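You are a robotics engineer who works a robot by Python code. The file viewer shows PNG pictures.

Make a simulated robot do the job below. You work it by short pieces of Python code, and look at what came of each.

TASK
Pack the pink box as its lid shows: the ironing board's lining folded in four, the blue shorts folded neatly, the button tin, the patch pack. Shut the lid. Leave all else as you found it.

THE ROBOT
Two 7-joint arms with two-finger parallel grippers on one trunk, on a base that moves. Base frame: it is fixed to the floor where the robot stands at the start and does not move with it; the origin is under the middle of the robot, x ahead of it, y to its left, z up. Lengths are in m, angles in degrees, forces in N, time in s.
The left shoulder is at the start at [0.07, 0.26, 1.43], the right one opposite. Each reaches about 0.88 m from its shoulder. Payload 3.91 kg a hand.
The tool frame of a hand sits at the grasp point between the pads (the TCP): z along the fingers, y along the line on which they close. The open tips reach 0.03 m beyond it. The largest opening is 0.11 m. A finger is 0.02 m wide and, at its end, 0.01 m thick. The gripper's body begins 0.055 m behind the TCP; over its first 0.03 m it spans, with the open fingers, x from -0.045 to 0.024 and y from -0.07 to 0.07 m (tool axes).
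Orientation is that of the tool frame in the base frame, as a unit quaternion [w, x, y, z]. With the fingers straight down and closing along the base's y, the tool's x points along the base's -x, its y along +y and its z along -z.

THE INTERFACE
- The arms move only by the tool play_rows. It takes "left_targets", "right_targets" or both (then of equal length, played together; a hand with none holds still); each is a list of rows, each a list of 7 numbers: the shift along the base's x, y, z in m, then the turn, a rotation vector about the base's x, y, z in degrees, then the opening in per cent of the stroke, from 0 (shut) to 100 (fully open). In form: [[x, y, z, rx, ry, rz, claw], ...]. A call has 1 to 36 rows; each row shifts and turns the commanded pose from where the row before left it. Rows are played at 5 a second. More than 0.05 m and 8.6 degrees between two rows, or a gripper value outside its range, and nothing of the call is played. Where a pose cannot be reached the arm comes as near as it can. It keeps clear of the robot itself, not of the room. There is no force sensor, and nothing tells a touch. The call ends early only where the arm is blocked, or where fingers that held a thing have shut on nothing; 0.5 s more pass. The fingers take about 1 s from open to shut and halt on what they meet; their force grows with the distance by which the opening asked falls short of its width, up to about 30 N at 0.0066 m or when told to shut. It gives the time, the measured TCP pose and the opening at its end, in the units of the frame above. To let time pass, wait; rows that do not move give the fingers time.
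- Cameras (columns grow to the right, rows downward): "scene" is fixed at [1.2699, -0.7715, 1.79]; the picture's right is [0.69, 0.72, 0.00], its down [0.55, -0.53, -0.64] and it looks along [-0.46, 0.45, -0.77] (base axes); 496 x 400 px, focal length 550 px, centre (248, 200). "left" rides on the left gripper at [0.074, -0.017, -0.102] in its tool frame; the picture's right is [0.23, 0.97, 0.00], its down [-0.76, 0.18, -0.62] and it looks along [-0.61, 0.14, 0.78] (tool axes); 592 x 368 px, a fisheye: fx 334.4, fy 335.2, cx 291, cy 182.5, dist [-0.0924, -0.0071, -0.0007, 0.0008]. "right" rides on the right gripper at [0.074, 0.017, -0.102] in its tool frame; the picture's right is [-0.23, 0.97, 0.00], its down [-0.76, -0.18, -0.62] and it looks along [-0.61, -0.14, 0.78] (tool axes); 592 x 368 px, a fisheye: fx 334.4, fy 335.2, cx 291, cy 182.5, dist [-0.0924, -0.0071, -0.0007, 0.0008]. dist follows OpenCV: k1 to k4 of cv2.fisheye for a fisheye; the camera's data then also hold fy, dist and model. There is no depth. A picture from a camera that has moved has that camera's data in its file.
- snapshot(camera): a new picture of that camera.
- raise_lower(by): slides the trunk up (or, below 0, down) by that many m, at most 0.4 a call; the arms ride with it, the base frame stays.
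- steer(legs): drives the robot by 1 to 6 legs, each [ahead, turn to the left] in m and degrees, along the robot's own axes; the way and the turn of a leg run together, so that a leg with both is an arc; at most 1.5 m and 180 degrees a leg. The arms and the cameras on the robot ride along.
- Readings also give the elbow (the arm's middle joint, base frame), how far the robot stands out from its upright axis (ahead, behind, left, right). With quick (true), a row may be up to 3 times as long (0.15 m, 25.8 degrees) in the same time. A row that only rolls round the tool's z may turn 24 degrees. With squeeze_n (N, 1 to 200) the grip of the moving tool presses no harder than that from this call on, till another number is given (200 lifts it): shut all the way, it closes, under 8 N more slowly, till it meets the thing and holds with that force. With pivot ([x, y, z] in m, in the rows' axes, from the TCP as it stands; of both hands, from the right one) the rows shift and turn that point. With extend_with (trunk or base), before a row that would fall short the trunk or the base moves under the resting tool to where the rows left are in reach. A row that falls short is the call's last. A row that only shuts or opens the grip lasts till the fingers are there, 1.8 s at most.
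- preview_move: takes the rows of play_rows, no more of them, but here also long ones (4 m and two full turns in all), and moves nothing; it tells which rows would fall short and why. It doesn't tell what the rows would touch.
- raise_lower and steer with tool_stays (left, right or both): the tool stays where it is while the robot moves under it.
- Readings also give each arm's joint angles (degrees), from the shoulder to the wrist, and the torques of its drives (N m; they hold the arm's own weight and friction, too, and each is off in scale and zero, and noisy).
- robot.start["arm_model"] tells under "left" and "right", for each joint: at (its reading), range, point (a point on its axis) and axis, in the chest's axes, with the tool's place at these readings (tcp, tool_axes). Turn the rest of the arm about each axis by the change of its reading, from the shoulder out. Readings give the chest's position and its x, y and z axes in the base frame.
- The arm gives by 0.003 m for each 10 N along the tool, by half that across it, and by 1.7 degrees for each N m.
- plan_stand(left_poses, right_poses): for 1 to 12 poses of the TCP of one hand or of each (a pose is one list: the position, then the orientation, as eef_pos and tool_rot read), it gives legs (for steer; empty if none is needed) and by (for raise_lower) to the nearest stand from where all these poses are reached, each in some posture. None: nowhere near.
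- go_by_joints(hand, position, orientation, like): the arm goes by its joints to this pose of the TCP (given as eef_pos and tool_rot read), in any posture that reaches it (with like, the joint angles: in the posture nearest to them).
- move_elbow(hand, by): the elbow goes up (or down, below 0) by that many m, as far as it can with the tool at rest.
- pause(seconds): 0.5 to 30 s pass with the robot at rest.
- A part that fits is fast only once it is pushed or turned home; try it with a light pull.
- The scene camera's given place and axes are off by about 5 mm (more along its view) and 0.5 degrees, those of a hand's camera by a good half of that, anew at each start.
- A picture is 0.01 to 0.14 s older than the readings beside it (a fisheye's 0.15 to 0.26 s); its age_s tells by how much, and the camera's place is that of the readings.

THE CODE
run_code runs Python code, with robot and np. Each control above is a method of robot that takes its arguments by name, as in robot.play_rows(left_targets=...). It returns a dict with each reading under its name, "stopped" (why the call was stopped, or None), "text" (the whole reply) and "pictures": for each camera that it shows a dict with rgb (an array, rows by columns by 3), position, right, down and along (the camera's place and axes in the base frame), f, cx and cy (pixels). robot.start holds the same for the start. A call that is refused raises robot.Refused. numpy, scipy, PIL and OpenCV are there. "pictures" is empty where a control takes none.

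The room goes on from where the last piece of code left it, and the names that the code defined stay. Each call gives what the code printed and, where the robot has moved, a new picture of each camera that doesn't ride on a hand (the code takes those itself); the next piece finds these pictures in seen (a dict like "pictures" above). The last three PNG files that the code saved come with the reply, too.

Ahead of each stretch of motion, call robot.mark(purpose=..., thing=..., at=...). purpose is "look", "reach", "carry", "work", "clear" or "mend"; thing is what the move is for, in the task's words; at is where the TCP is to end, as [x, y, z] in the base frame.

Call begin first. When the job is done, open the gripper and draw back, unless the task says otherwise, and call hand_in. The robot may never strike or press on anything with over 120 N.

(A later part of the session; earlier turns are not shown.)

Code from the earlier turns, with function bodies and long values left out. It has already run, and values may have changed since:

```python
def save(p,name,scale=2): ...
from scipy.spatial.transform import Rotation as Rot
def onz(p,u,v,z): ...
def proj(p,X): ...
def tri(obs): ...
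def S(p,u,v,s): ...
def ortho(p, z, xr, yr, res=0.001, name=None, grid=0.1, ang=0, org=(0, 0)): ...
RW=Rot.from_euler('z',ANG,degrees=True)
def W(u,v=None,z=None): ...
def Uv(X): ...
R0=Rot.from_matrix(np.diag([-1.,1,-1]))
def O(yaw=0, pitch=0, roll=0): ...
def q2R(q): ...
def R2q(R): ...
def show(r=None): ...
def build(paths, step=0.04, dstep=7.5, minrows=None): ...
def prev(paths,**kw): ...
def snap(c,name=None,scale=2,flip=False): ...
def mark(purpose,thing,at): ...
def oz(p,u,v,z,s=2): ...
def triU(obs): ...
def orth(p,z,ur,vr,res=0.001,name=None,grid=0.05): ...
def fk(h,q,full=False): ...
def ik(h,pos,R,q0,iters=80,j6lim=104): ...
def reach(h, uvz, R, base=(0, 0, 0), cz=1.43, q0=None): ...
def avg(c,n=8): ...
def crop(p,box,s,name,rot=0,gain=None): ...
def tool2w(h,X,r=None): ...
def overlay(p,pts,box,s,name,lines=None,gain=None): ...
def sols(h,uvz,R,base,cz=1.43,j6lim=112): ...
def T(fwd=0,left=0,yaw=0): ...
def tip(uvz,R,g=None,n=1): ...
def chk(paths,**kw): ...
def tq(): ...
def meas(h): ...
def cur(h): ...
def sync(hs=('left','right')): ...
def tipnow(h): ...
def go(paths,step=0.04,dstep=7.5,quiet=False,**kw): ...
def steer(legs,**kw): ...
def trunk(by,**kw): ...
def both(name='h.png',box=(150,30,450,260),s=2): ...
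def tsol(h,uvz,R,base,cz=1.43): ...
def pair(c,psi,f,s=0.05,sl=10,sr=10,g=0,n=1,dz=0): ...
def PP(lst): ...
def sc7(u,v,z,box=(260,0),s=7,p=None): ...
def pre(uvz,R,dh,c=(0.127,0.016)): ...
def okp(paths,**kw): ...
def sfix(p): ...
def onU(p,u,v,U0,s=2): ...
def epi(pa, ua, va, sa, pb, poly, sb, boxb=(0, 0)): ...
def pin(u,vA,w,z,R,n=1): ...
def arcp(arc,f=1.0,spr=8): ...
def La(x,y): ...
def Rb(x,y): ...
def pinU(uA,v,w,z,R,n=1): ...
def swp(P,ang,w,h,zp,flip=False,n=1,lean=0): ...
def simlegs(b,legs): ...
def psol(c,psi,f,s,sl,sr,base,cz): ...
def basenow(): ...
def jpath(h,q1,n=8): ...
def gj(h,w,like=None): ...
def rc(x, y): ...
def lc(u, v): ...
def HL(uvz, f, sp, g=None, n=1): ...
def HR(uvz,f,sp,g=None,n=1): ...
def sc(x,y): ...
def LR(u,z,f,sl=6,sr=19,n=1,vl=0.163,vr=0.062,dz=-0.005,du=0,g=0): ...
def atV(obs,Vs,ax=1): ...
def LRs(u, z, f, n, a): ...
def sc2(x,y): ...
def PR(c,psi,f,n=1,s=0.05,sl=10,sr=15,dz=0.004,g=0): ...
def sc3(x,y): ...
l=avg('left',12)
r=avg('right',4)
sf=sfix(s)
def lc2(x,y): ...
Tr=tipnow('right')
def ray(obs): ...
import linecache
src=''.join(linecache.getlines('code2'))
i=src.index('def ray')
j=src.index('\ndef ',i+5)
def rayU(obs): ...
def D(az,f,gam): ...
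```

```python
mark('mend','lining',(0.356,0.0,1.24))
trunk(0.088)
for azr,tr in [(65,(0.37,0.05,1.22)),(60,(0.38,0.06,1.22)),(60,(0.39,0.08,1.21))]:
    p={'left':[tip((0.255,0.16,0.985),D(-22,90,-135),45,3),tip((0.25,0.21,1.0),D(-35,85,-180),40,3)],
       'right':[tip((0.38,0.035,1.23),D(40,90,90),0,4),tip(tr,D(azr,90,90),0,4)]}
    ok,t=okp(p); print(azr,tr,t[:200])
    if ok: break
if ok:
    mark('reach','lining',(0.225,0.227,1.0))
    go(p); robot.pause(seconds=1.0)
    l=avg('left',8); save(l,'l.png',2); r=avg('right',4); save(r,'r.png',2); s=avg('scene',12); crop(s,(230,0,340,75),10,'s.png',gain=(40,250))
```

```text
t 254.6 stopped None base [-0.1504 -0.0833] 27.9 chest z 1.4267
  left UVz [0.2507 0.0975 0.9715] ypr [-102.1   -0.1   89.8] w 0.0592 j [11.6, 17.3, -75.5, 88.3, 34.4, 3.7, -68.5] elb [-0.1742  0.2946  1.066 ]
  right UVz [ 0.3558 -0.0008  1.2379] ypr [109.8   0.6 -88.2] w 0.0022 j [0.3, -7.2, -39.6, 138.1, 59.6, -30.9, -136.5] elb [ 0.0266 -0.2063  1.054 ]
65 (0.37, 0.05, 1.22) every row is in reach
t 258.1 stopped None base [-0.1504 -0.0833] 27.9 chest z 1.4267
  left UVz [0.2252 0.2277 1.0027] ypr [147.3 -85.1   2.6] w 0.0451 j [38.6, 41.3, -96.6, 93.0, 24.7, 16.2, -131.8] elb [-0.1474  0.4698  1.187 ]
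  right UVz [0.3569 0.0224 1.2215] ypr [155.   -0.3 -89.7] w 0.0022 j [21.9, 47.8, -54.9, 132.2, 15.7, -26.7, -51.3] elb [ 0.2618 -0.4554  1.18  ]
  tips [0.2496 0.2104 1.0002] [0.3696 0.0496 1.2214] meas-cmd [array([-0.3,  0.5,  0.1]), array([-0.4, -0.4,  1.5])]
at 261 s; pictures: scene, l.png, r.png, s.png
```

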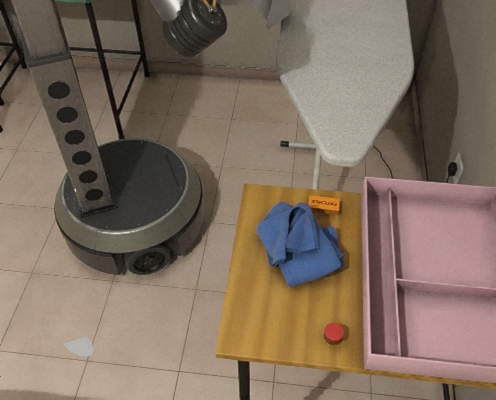

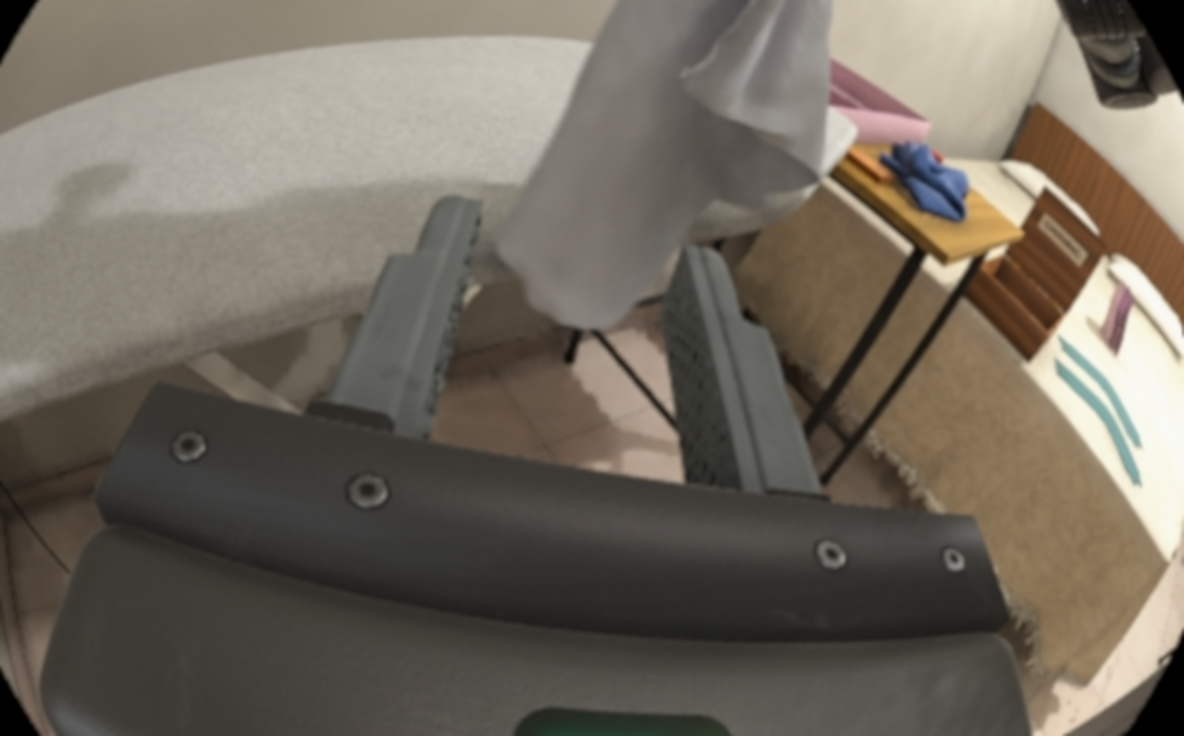

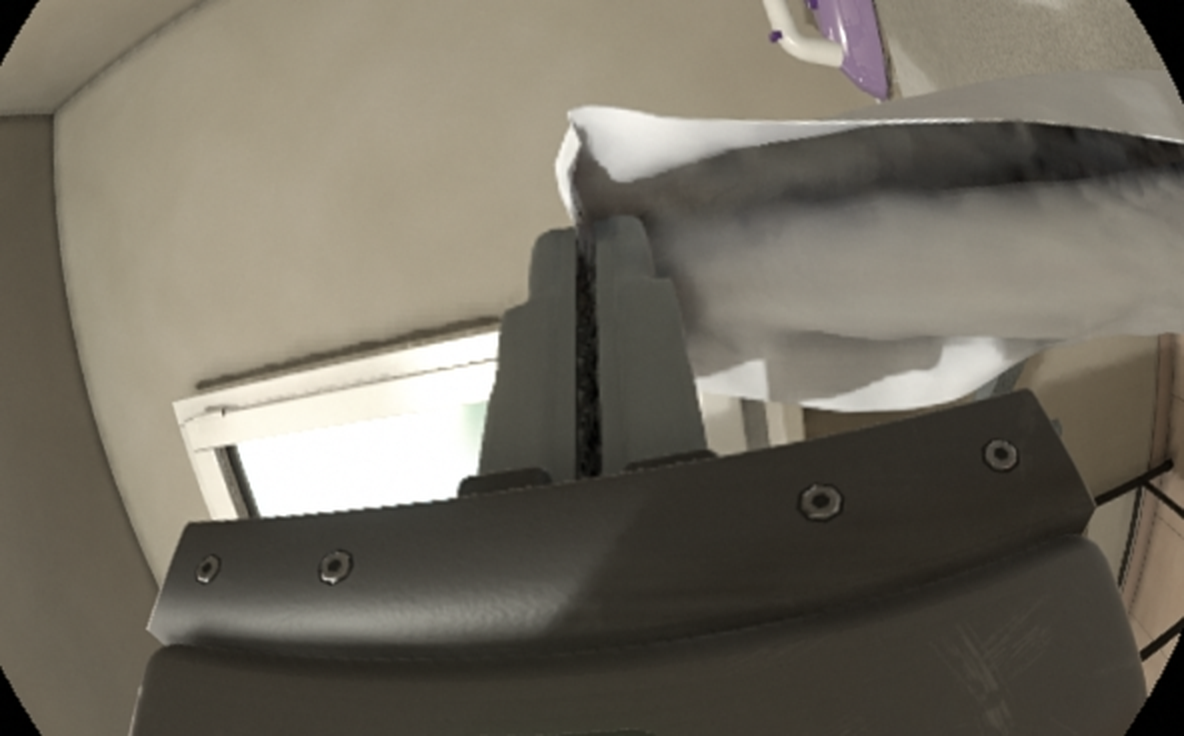

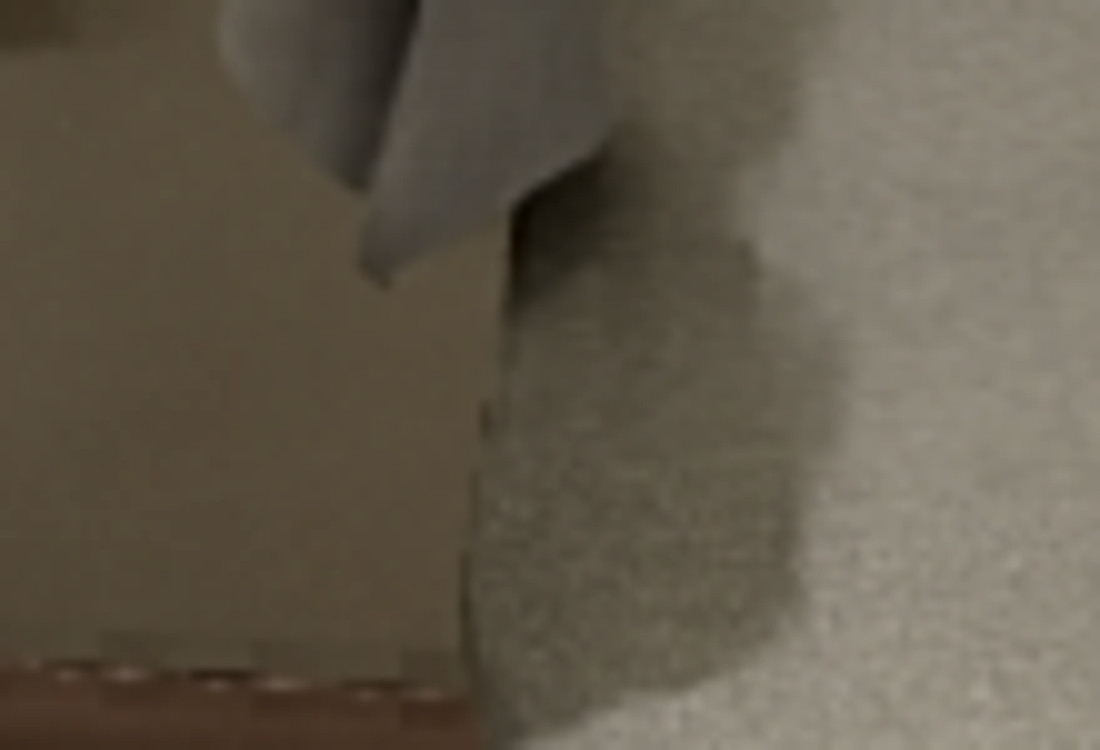

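```python
Tr=tipnow('right'); l1=l
o,d_=rayU(S(l,685,75,2))
for t in (0.22,0.25,0.28,0.31): print(np.round(o+d_*t,3),round(np.linalg.norm(o+d_*t-Tr),3),np.round(proj(r,W(o+d_*t))*2))
p={'left':[tip((0.285,0.155,1.0),D(-42,85,-180),40,4)]}
if chk(p):
    go(p); l=avg('left',10); save(l,'l.png',2); crop(l1,(280,0,440,120),6,'l1.png',gain=(70,190))
```

```text
[0.302 0.142 1.028] 0.225 [1052.  333.]
[0.321 0.121 1.02 ] 0.219 [1085.  295.]
[0.341 0.1   1.013] 0.217 [1119.  253.]
[0.361 0.079 1.005] 0.219 [1151.  207.]
4 rows: every row is in reach
t 264.5 stopped None base [-0.1504 -0.0833] 27.9 chest z 1.4267
  left UVz [0.262  0.1752 1.0029] ypr [139.  -85.3   1.4] w 0.0451 j [42.2, 33.5, -97.2, 87.9, 19.1, 18.1, -131.1] elb [-0.0984  0.4474  1.178 ]
  right UVz [0.3568 0.0228 1.2216] ypr [154.9  -0.3 -89.8] w 0.0022 j [21.9, 47.7, -54.9, 132.2, 15.8, -26.7, -51.4] elb [ 0.2618 -0.4554  1.179 ]
  tips [0.2841 0.1551 1.0004] [0.3696 0.05   1.2215] meas-cmd [array([-0.8,  0.2,  0.3]), array([-0.5, -0. ,  1.6])]
at 265 s; pictures: scene, l.png, l1.png
```

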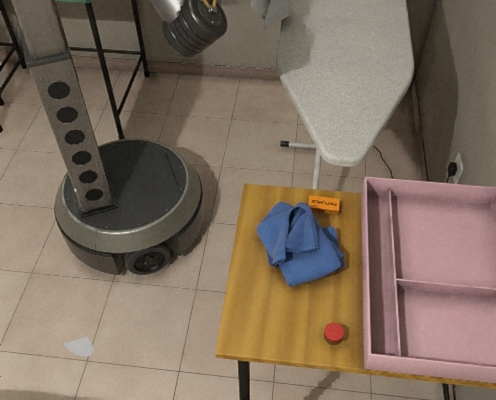

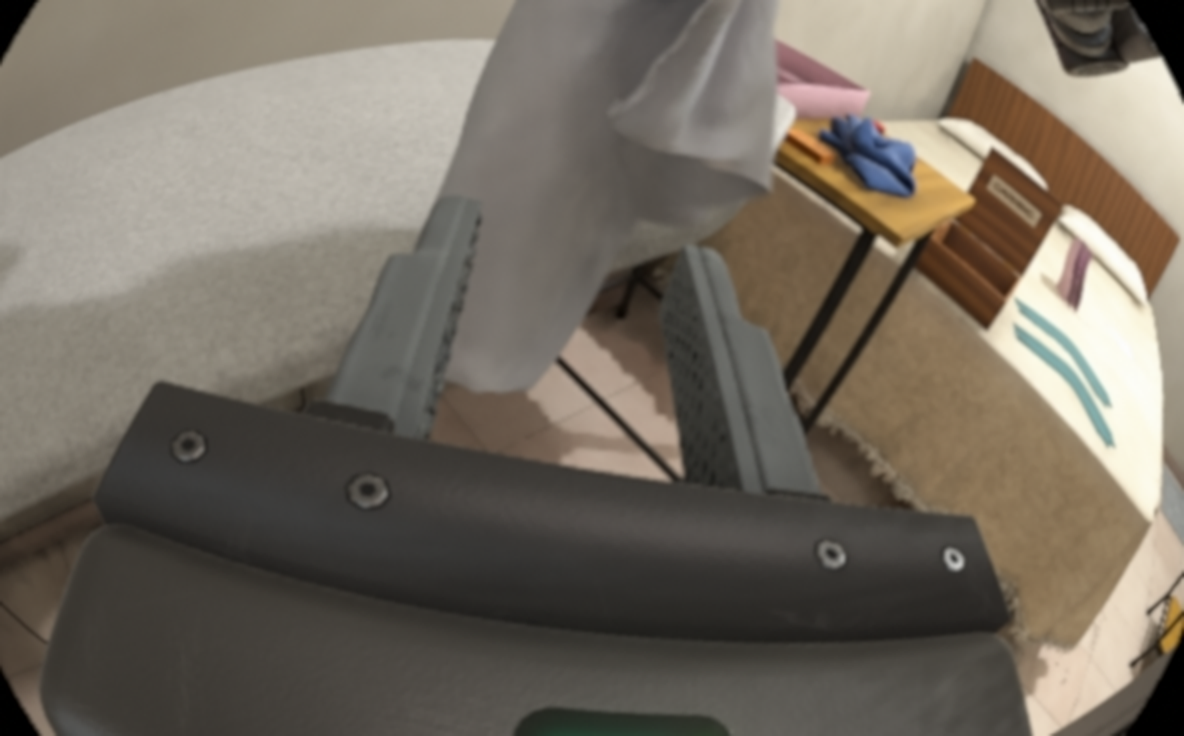

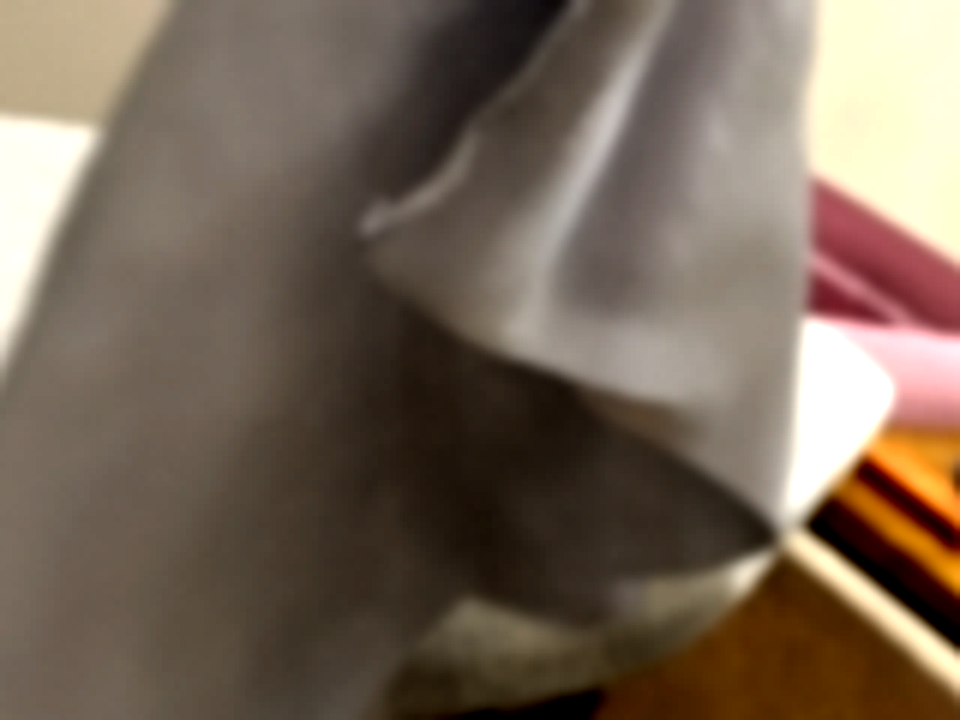

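```python
crop(l,(250,0,410,120),6,'l.png',gain=(70,190))
def c1(x,y): return (l1,280+x/6-.5,y/6-.5)
print('corner',triU([c1(362,232),S(l,611,113,2)]))
print('bottom edge',triU([c1(520,345),S(l,660,148,2)]))
print('curl',triU([c1(780,540),S(l,770,190,2)]))
print('side edge',triU([c1(475,130),S(l,665,55,2)]))
```

```text
corner (array([0.3142, 0.1282, 1.0226]), [0.002, 0.002])
bottom edge (array([0.3197, 0.0898, 1.0045]), [0.0011, 0.0011])
curl (array([ 0.3499, -0.0595,  0.9462]), [0.0008, 0.0008])
side edge (array([0.3059, 0.1242, 1.0421]), [0.003, 0.003])
at 265 s; pictures: l.png
```

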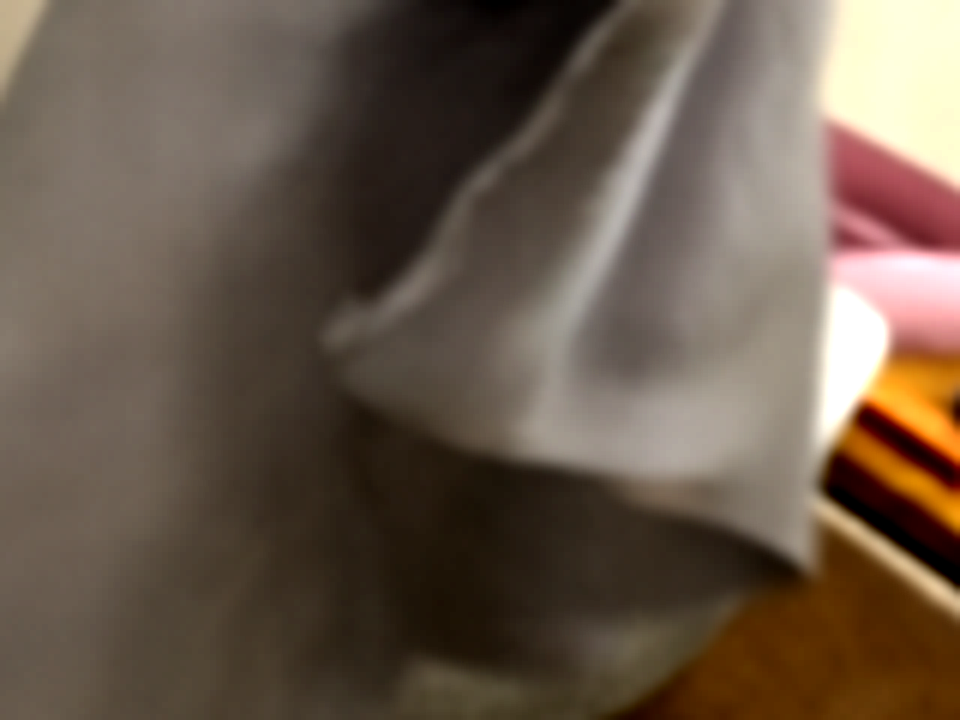

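```python
l2=l
mark('reach','lining',(0.283,0.186,1.028))
p={'left':[tip((0.288,0.160,1.012),D(-50,88,-90),40,1),tip((0.296,0.160,1.028),D(-58,90,0),40,1)]}
if chk(p):
    go(p); l=avg('left',10); save(l,'l.png',2)
    print(np.round(proj(l,W(0.314,0.128,1.0226))*2))
```

```text
25 rows: every row is in reach
t 270.6 stopped None base [-0.1504 -0.0833] 27.9 chest z 1.4272
  left UVz [0.2799 0.1843 1.0296] ypr [  4.5  89.6 -62.2] w 0.0451 j [33.9, 27.4, -59.7, 75.7, -30.2, 37.1, 28.3] elb [-0.0943  0.4116  1.147 ]
  right UVz [0.3572 0.0226 1.2214] ypr [154.9  -0.3 -89.7] w 0.0022 j [21.8, 47.7, -54.9, 132.1, 15.8, -26.7, -51.4] elb [ 0.2618 -0.4554  1.18  ]
  tips [0.2959 0.1589 1.0295] [0.3699 0.0498 1.2213] meas-cmd [array([-0.2, -1.2,  1.6]), array([-0.1, -0.2,  1.4])]
[584. 171.]
at 271 s; pictures: scene, l.png
```

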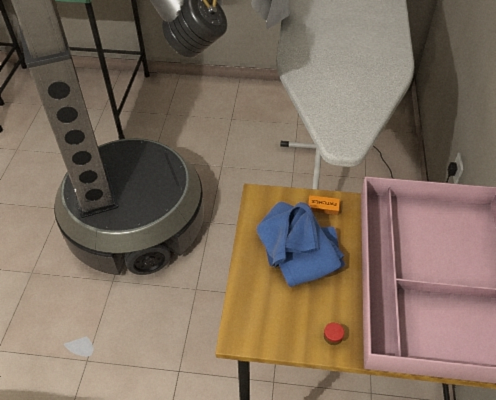

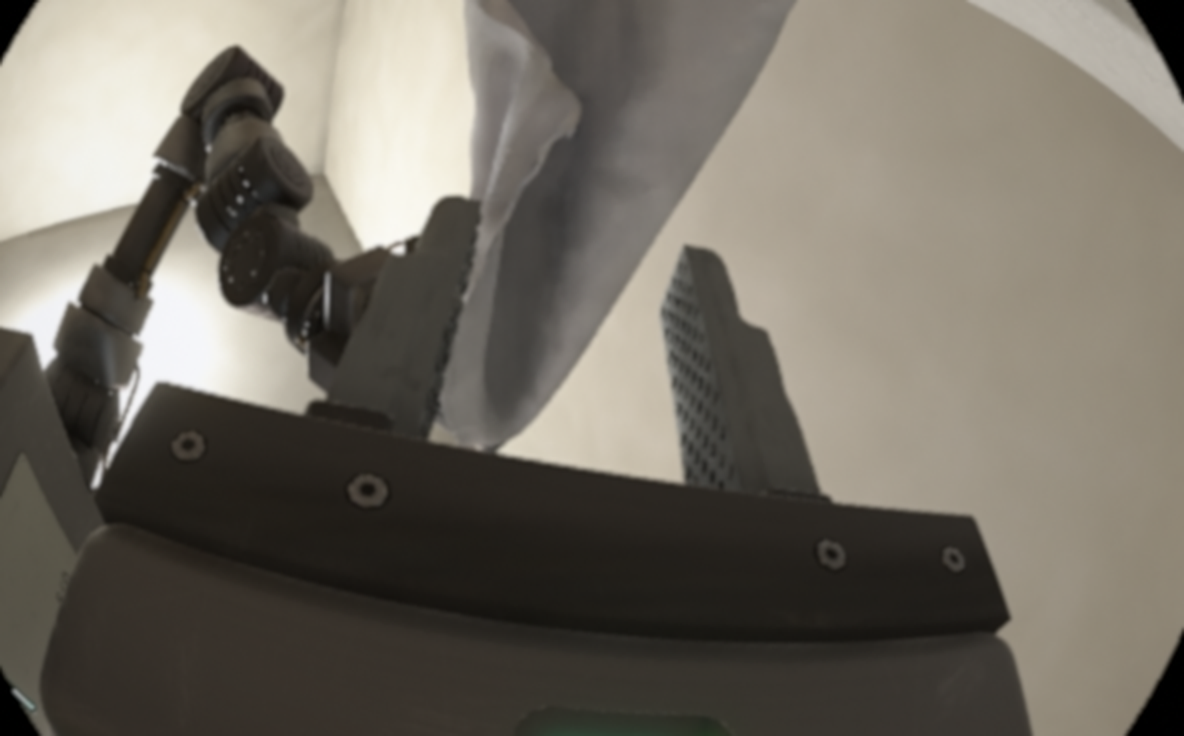

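```python
def c2(x,y): return (l2,250+x/6-.5,y/6-.5)
print('corner',triU([c1(362,232),c2(328,340),S(l,574,135,2)]))
print('corner low',triU([c1(372,265),c2(345,385),S(l,580,103,2)]))
print('bottom',triU([c1(520,345),c2(520,455),S(l,527,38,2)]))
crop(l,(210,0,330,130),7,'l.png',rot=180,gain=(70,190))
```

```text
corner (array([0.321 , 0.1175, 1.0181]), [0.0041, 0.0008, 0.0048])
corner low (array([0.3258, 0.1088, 1.0107]), [0.0042, 0.0001, 0.0041])
bottom (array([0.3239, 0.0759, 0.9991]), [0.0045, 0.0013, 0.0057])
at 271 s; pictures: l.png
```

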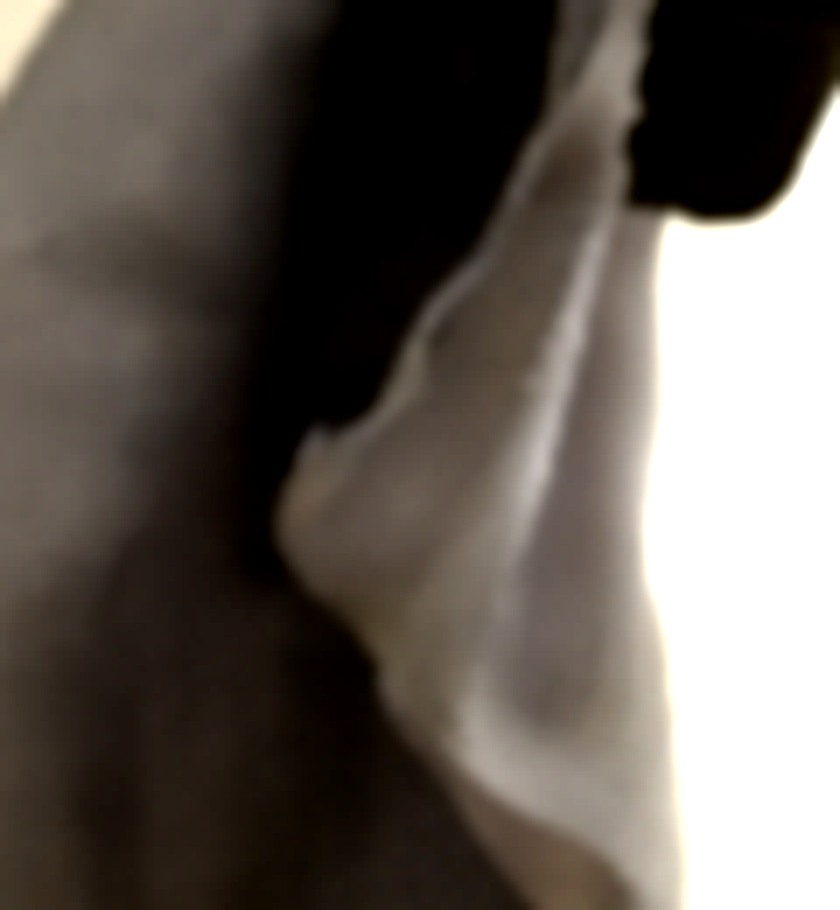

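```python
mark('reach','lining',(0.315,0.117,1.018))
p={'left':[tip((0.311,0.13,1.019),D(-68,90,0),38,2),tip((0.326,0.089,1.017),D(-70,90,0),36,3)]}
if chk(p):
    go(p,quiet=True); l=avg('left',6); save(l,'l0.png',2)
    go({'left':[(None,None,0,1)]}); l=avg('left',6); save(l,'l.png',2)
```

```text
5 rows: every row is in reach
t 273.6 stopped None base [-0.1504 -0.0833] 27.9 chest z 1.4271
  left UVz [0.3163 0.1166 1.0181] ypr [  8.8  89.6 -78.4] w 0.0019 j [44.3, 14.5, -71.2, 57.3, -35.7, 48.1, 23.5] elb [-0.0012  0.3657  1.167 ]
  right UVz [0.3572 0.0226 1.2214] ypr [154.9  -0.3 -89.7] w 0.0022 j [21.8, 47.7, -54.9, 132.1, 15.8, -26.7, -51.4] elb [ 0.2618 -0.4554  1.18  ]
  tips [0.3268 0.0885 1.0181] [0.3699 0.0498 1.2213] meas-cmd [array([ 0.6, -0.6,  1.1]), array([-0.1, -0.2,  1.4])]
at 274 s; pictures: scene, l0.png, l.png
```

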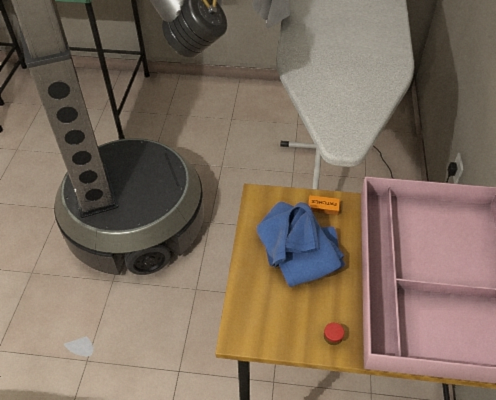

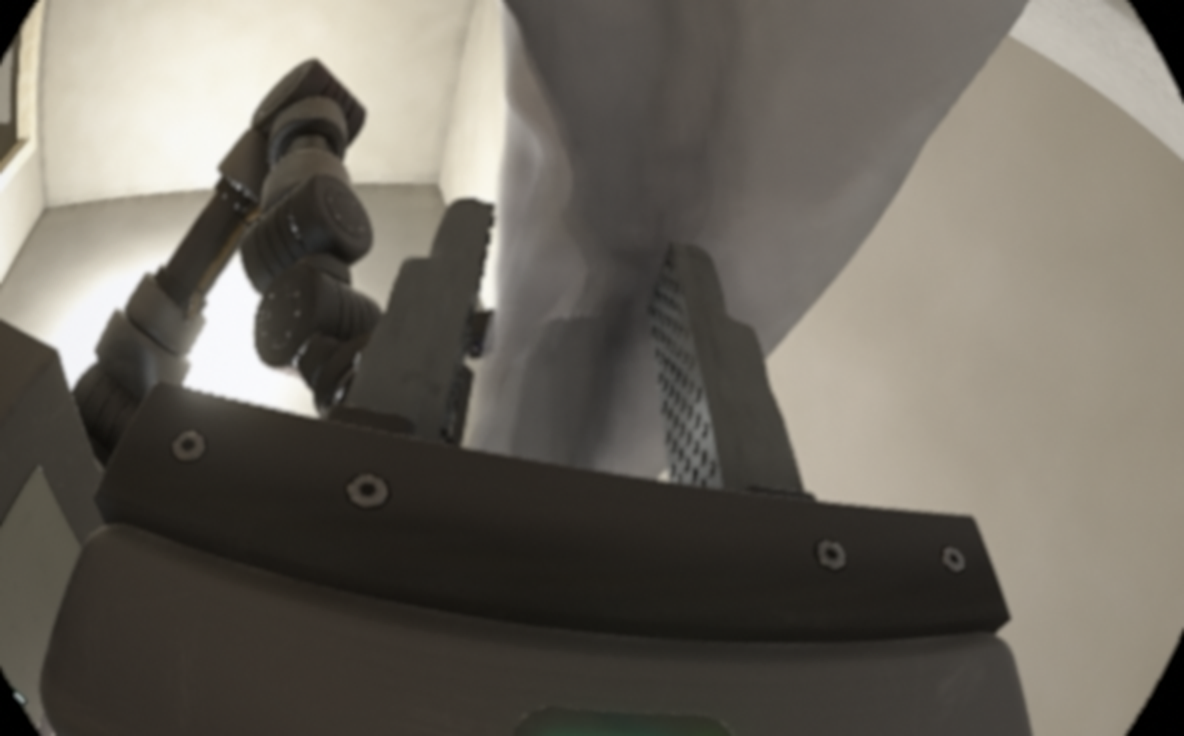

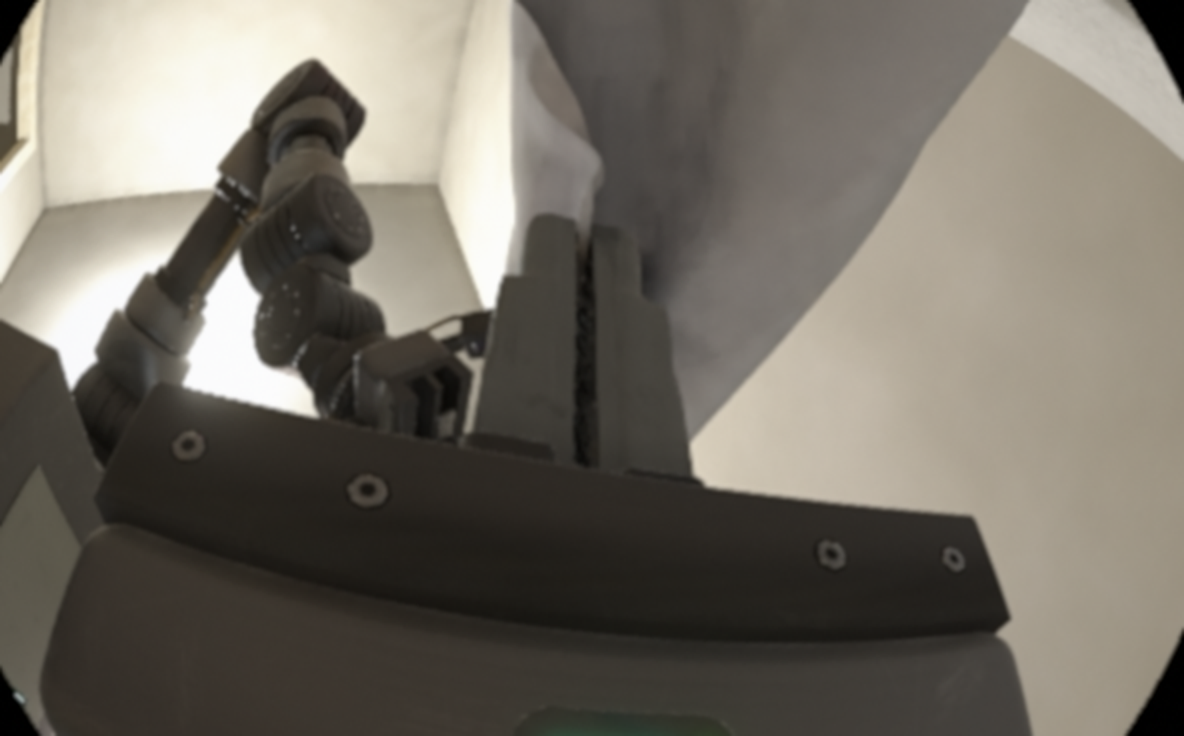

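```python
mark('work','lining',(0.32,0.08,1.21))
p={'left':[tip((0.32,0.13,1.08),D(-45,90,-25),0,3),tip((0.33,0.175,1.15),D(-22,88,-60),0,3),tip((0.345,0.195,1.21),D(-6,85,-90),0,3)],
   'right':[tip((0.37,0.02,1.22),D(52,90,90),0,3),tip((0.37,-0.015,1.215),D(35,88,90),0,3),tip((0.365,-0.04,1.21),D(20,85,90),0,3)]}
if chk(p):
    go(p); robot.pause(seconds=0.8)
    l=avg('left',6); save(l,'l.png',2); r=avg('right',4); save(r,'r.png',2); s=avg('scene',12); crop(s,(230,0,340,75),10,'s.png',gain=(40,250))
```

```text
16 rows: right hand would fall short: row 16 (row 16: the arm would meet the robot's body; short by 0.004 m and 3.0 degrees; the last pose is in reach with the trunk moved by -0.8 m; with extend_with the robot looks for a place from which the rows are in reach)
at 274 s; pictures: scene
```

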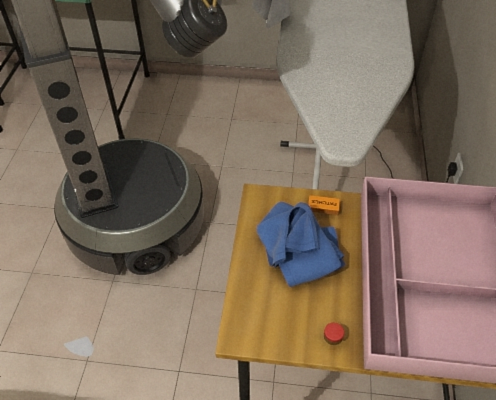

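```python
p={'left':[tip((0.32,0.13,1.08),D(-45,90,-25),0,3),tip((0.335,0.18,1.15),D(-22,88,-60),0,3),tip((0.35,0.208,1.21),D(-4,85,-90),0,3)],
   'right':[tip((0.37,0.02,1.22),D(52,90,90),0,3),tip((0.375,-0.005,1.215),D(38,88,90),0,3),tip((0.38,-0.025,1.21),D(27,85,90),0,3)]}
if chk(p):
    go(p); robot.pause(seconds=0.8)
    l=avg('left',6); save(l,'l.png',2); r=avg('right',4); save(r,'r.png',2); s=avg('scene',12); crop(s,(230,0,340,75),10,'s.png',gain=(40,250))
```

```text
16 rows: every row is in reach
t 277.4 stopped None base [-0.1504 -0.0833] 27.9 chest z 1.4268
  left UVz [0.3202 0.2085 1.213 ] ypr [-93.8   0.3  85.1] w 0.0022 j [28.7, 24.4, -58.1, 121.5, 19.3, -43.1, -63.2] elb [-0.1061  0.3863  1.123 ]
  right UVz [ 0.3528 -0.038   1.2138] ypr [117.1  -0.3 -84.9] w 0.0022 j [-3.0, 7.0, -38.3, 143.0, 54.9, -40.3, -124.1] elb [ 0.0518 -0.2998  1.048 ]
  tips [0.35   0.2065 1.2104] [ 0.3794 -0.0244  1.2111] meas-cmd [array([-0. , -1.6,  0.4]), array([-0.5,  0.5,  1.2])]
at 279 s; pictures: scene, l.png, r.png, s.png
```

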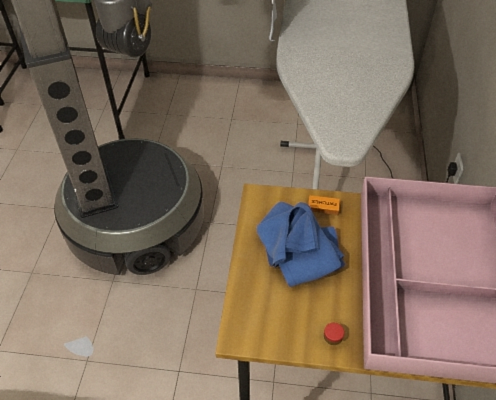

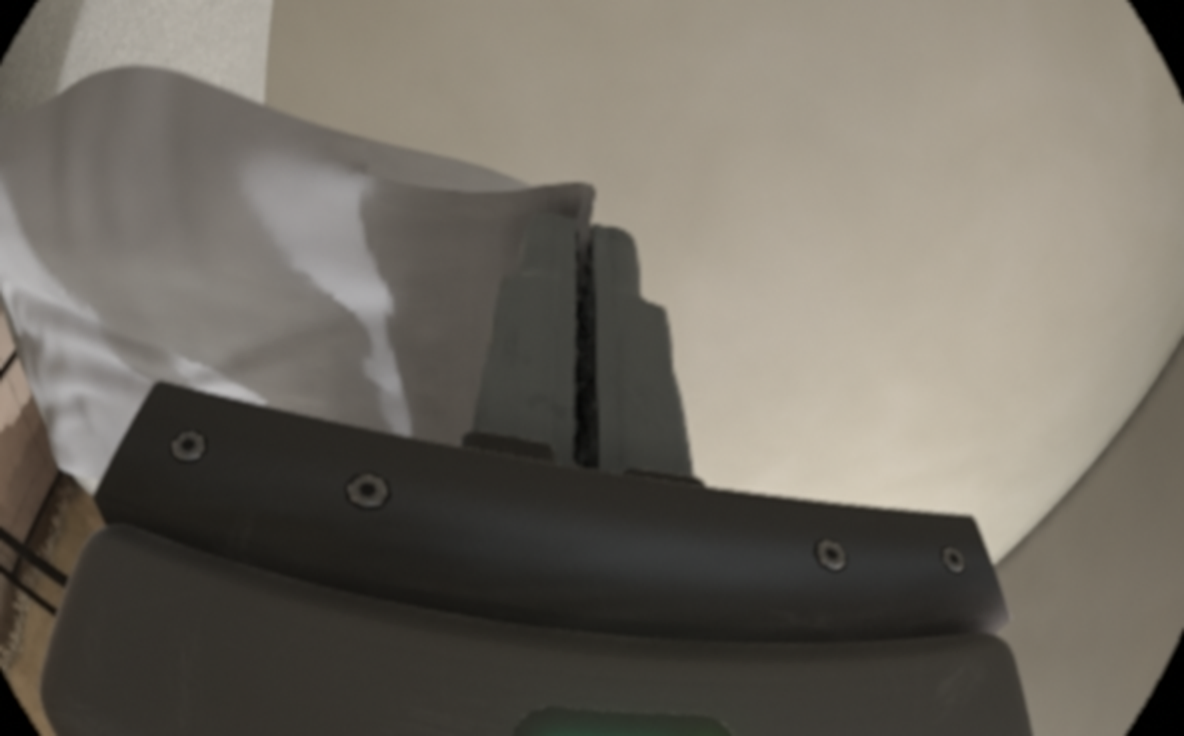

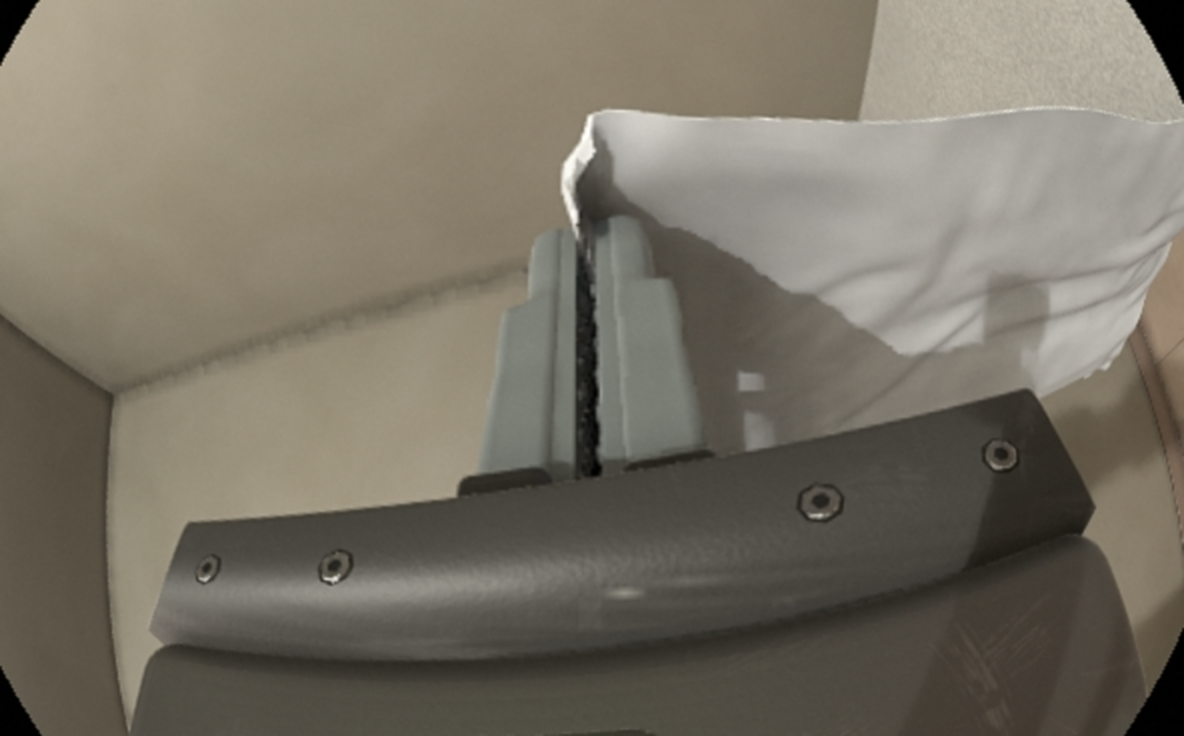

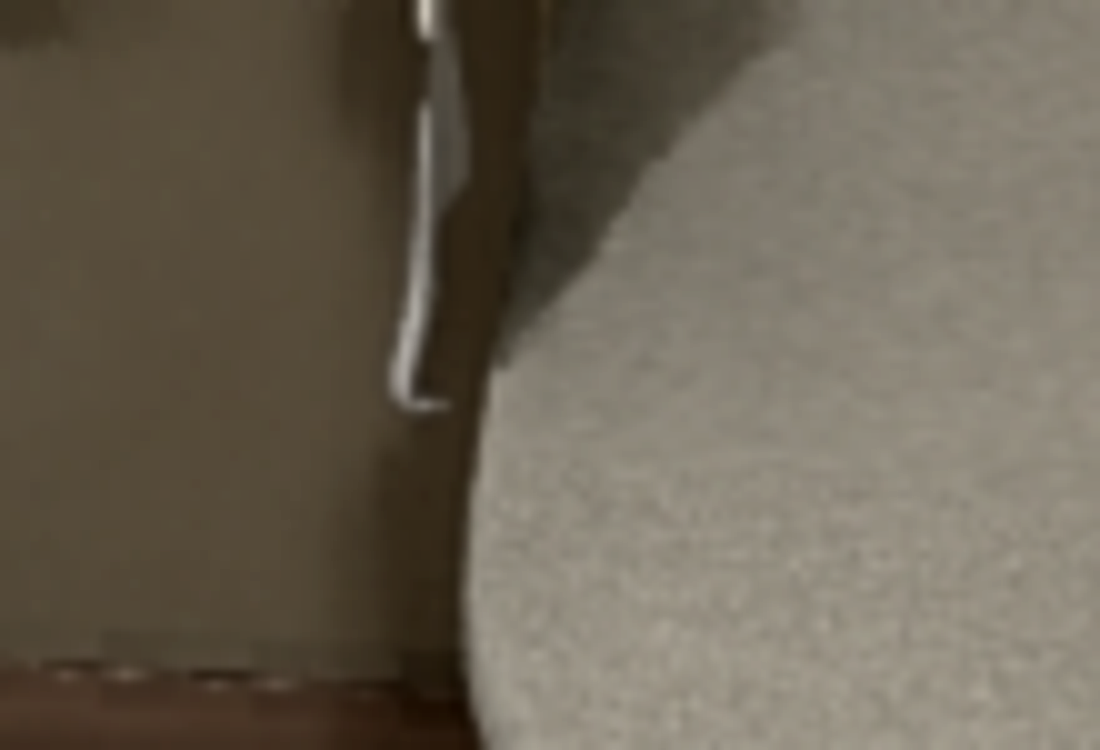

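```python
def W2(u,z,f,n=1,azl=-4,azr=20,vl=0.2,vr=-0.031,du=0,dz=0,g=0): return [tip((u,vl,z),D(azl,f,-90),g,n),tip((u+du,vr,z+dz),D(azr,f,90),g,n)]
mark('work','lining',(0.46,0.085,1.16))
p=PP([W2(0.362,1.18,85,2,azr=27,du=0.02),W2(0.42,1.178,85,3,azr=25,du=0.005),W2(0.49,1.157,80,3,azr=20)])
if chk(p):
    go(p)
    l=avg('left',6); save(l,'l.png',2); r=avg('right',4); save(r,'r.png',2); s=avg('scene',12); crop(s,(250,0,360,75),10,'s.png',gain=(40,250))
```

```text
8 rows: every row is in reach
t 281.0 stopped None base [-0.1504 -0.0833] 27.9 chest z 1.4265
  left UVz [0.4603 0.2011 1.1636] ypr [-94.    0.1  80.6] w 0.0022 j [39.9, 11.2, -58.0, 89.2, 8.2, -32.6, -53.4] elb [-0.0047  0.3426  1.148 ]
  right UVz [ 0.4614 -0.0409  1.1635] ypr [109.9   0.  -80.2] w 0.0022 j [8.3, 16.2, -34.8, 123.2, 52.3, -43.6, -101.5] elb [ 0.1454 -0.32    1.066 ]
  tips [0.4899 0.1991 1.1587] [ 0.4892 -0.0308  1.1584] meas-cmd [array([-0.2, -0.9,  1.4]), array([-0.8,  0.2,  1.3])]
at 282 s; pictures: scene, l.png, r.png, s.png
```

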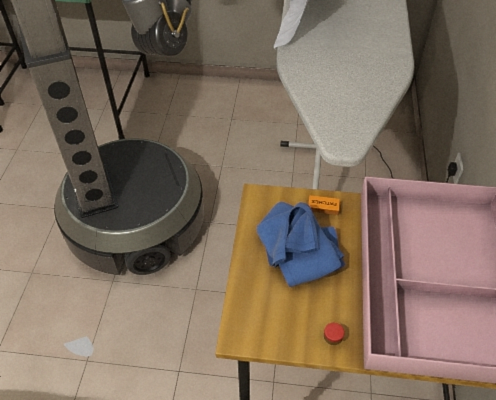

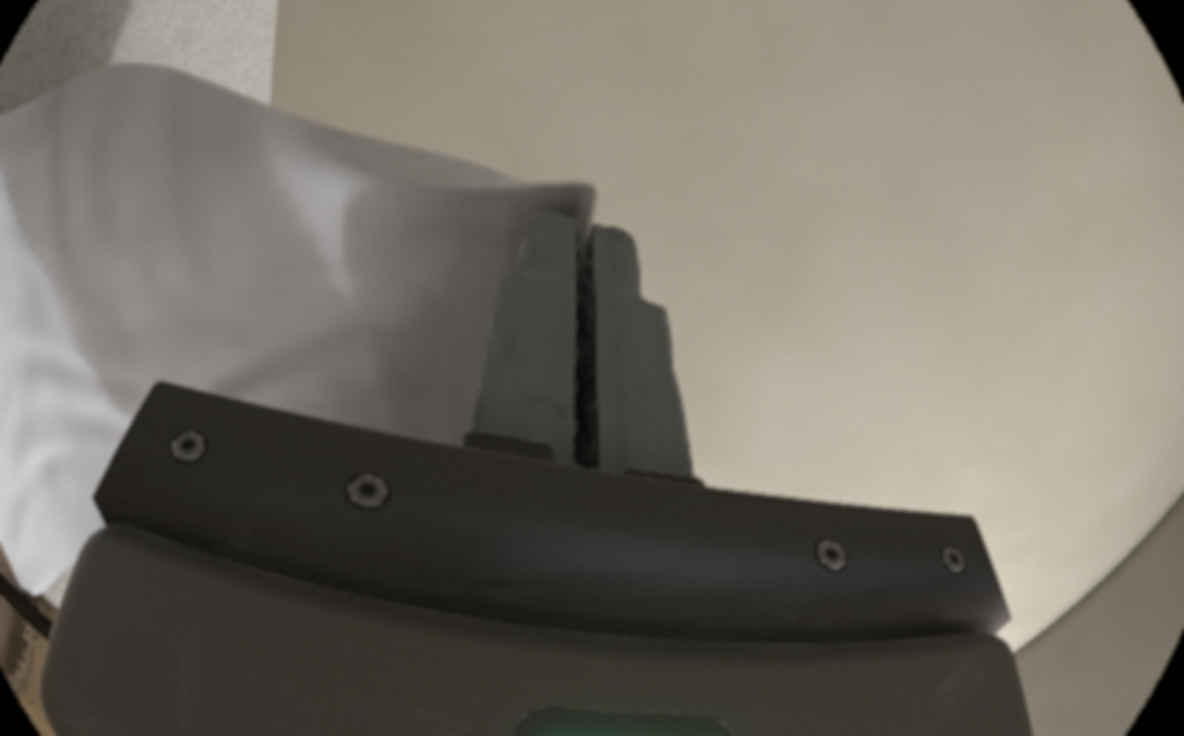

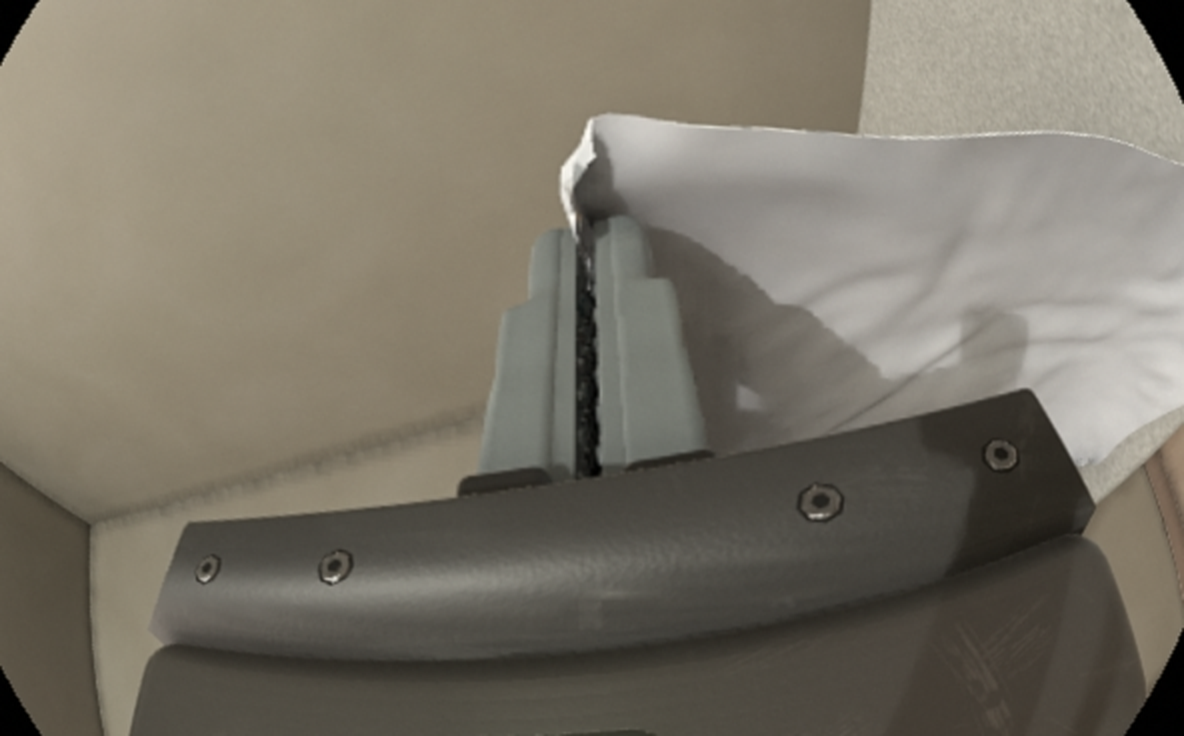

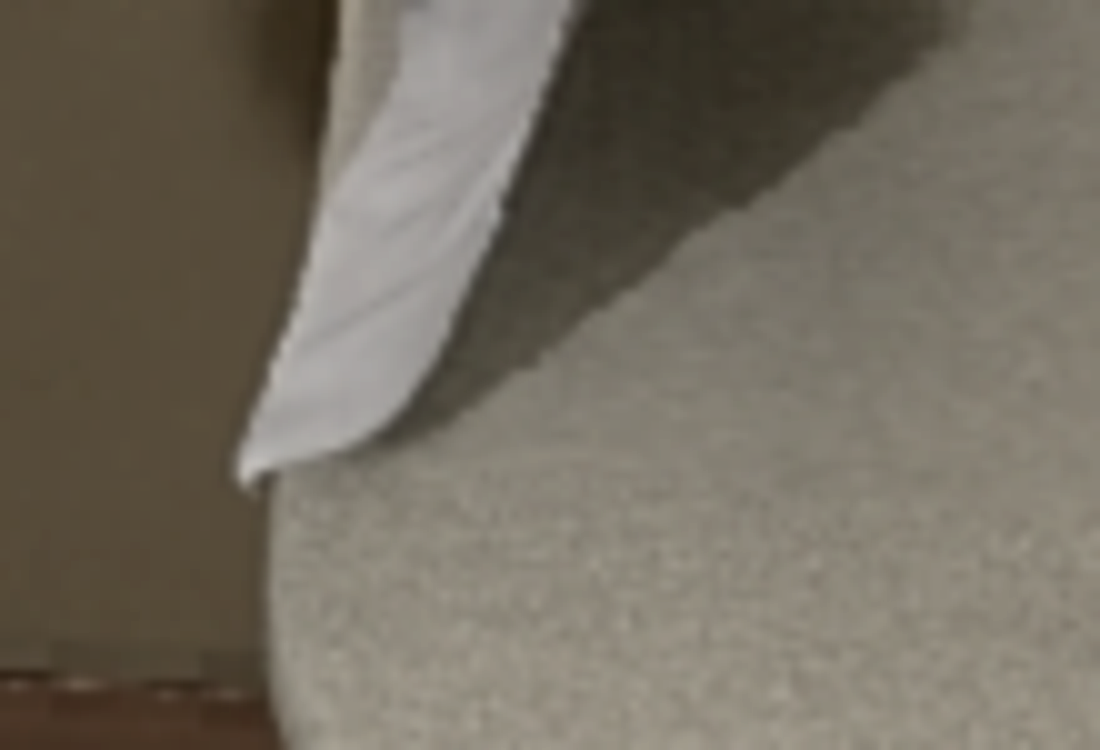

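```python
mark('work','lining',(0.55,0.085,1.02))
trunk(-0.085,tool_stays='both')
p=PP([W2(0.535,1.09,78,3,azr=17),W2(0.575,1.025,74,3,azr=14),W2(0.59,0.995,70,2,azr=14)])
if chk(p): go(p,quiet=True)
mark('work','lining',(0.43,0.085,0.98))
p=PP([W2(0.53,0.99,65,3,azr=12),W2(0.46,0.97,55,4,azr=10)])
if chk(p):
    go(p)
    l=avg('left',6); save(l,'l.png',2); r=avg('right',4); save(r,'r.png',2); s=avg('scene',12); crop(s,(250,0,360,75),10,'s.png',gain=(40,250))
```

```text
t 283.6 stopped None base [-0.1504 -0.0833] 27.9 chest z 1.342
  left UVz [0.461  0.2007 1.1636] ypr [-94.    0.1  80.6] w 0.0022 j [46.0, 11.6, -54.1, 97.1, -0.4, -43.8, -47.4] elb [0.0186 0.3597 1.094 ]
  right UVz [ 0.462  -0.0414  1.1637] ypr [109.9   0.1 -80.2] w 0.0022 j [16.0, 4.5, -27.9, 133.0, 64.5, -56.0, -130.6] elb [ 0.1574 -0.2302  0.986 ]
8 rows: every row is in reach
7 rows: every row is in reach
t 287.9 stopped None base [-0.1503 -0.0833] 27.9 chest z 1.3415
  left UVz [0.4352 0.2018 0.9864] ypr [-93.8   0.   54.9] w 0.0022 j [40.3, 10.0, -52.6, 85.5, -20.0, -49.1, -39.0] elb [0.0013 0.3389 1.066 ]
  right UVz [ 0.4354 -0.036   0.9865] ypr [100.1  -0.  -54.5] w 0.0022 j [9.9, -3.6, -27.4, 115.5, 78.5, -54.8, -134.6] elb [ 0.0985 -0.2009  0.975 ]
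  tips [0.4597 0.2002 0.9691] [ 0.4594 -0.0317  0.9691] meas-cmd [array([-0.3,  0.1, -0.8]), array([-0.4, -0.7, -0.7])]
at 288 s; pictures: scene, l.png, r.png, s.png
```

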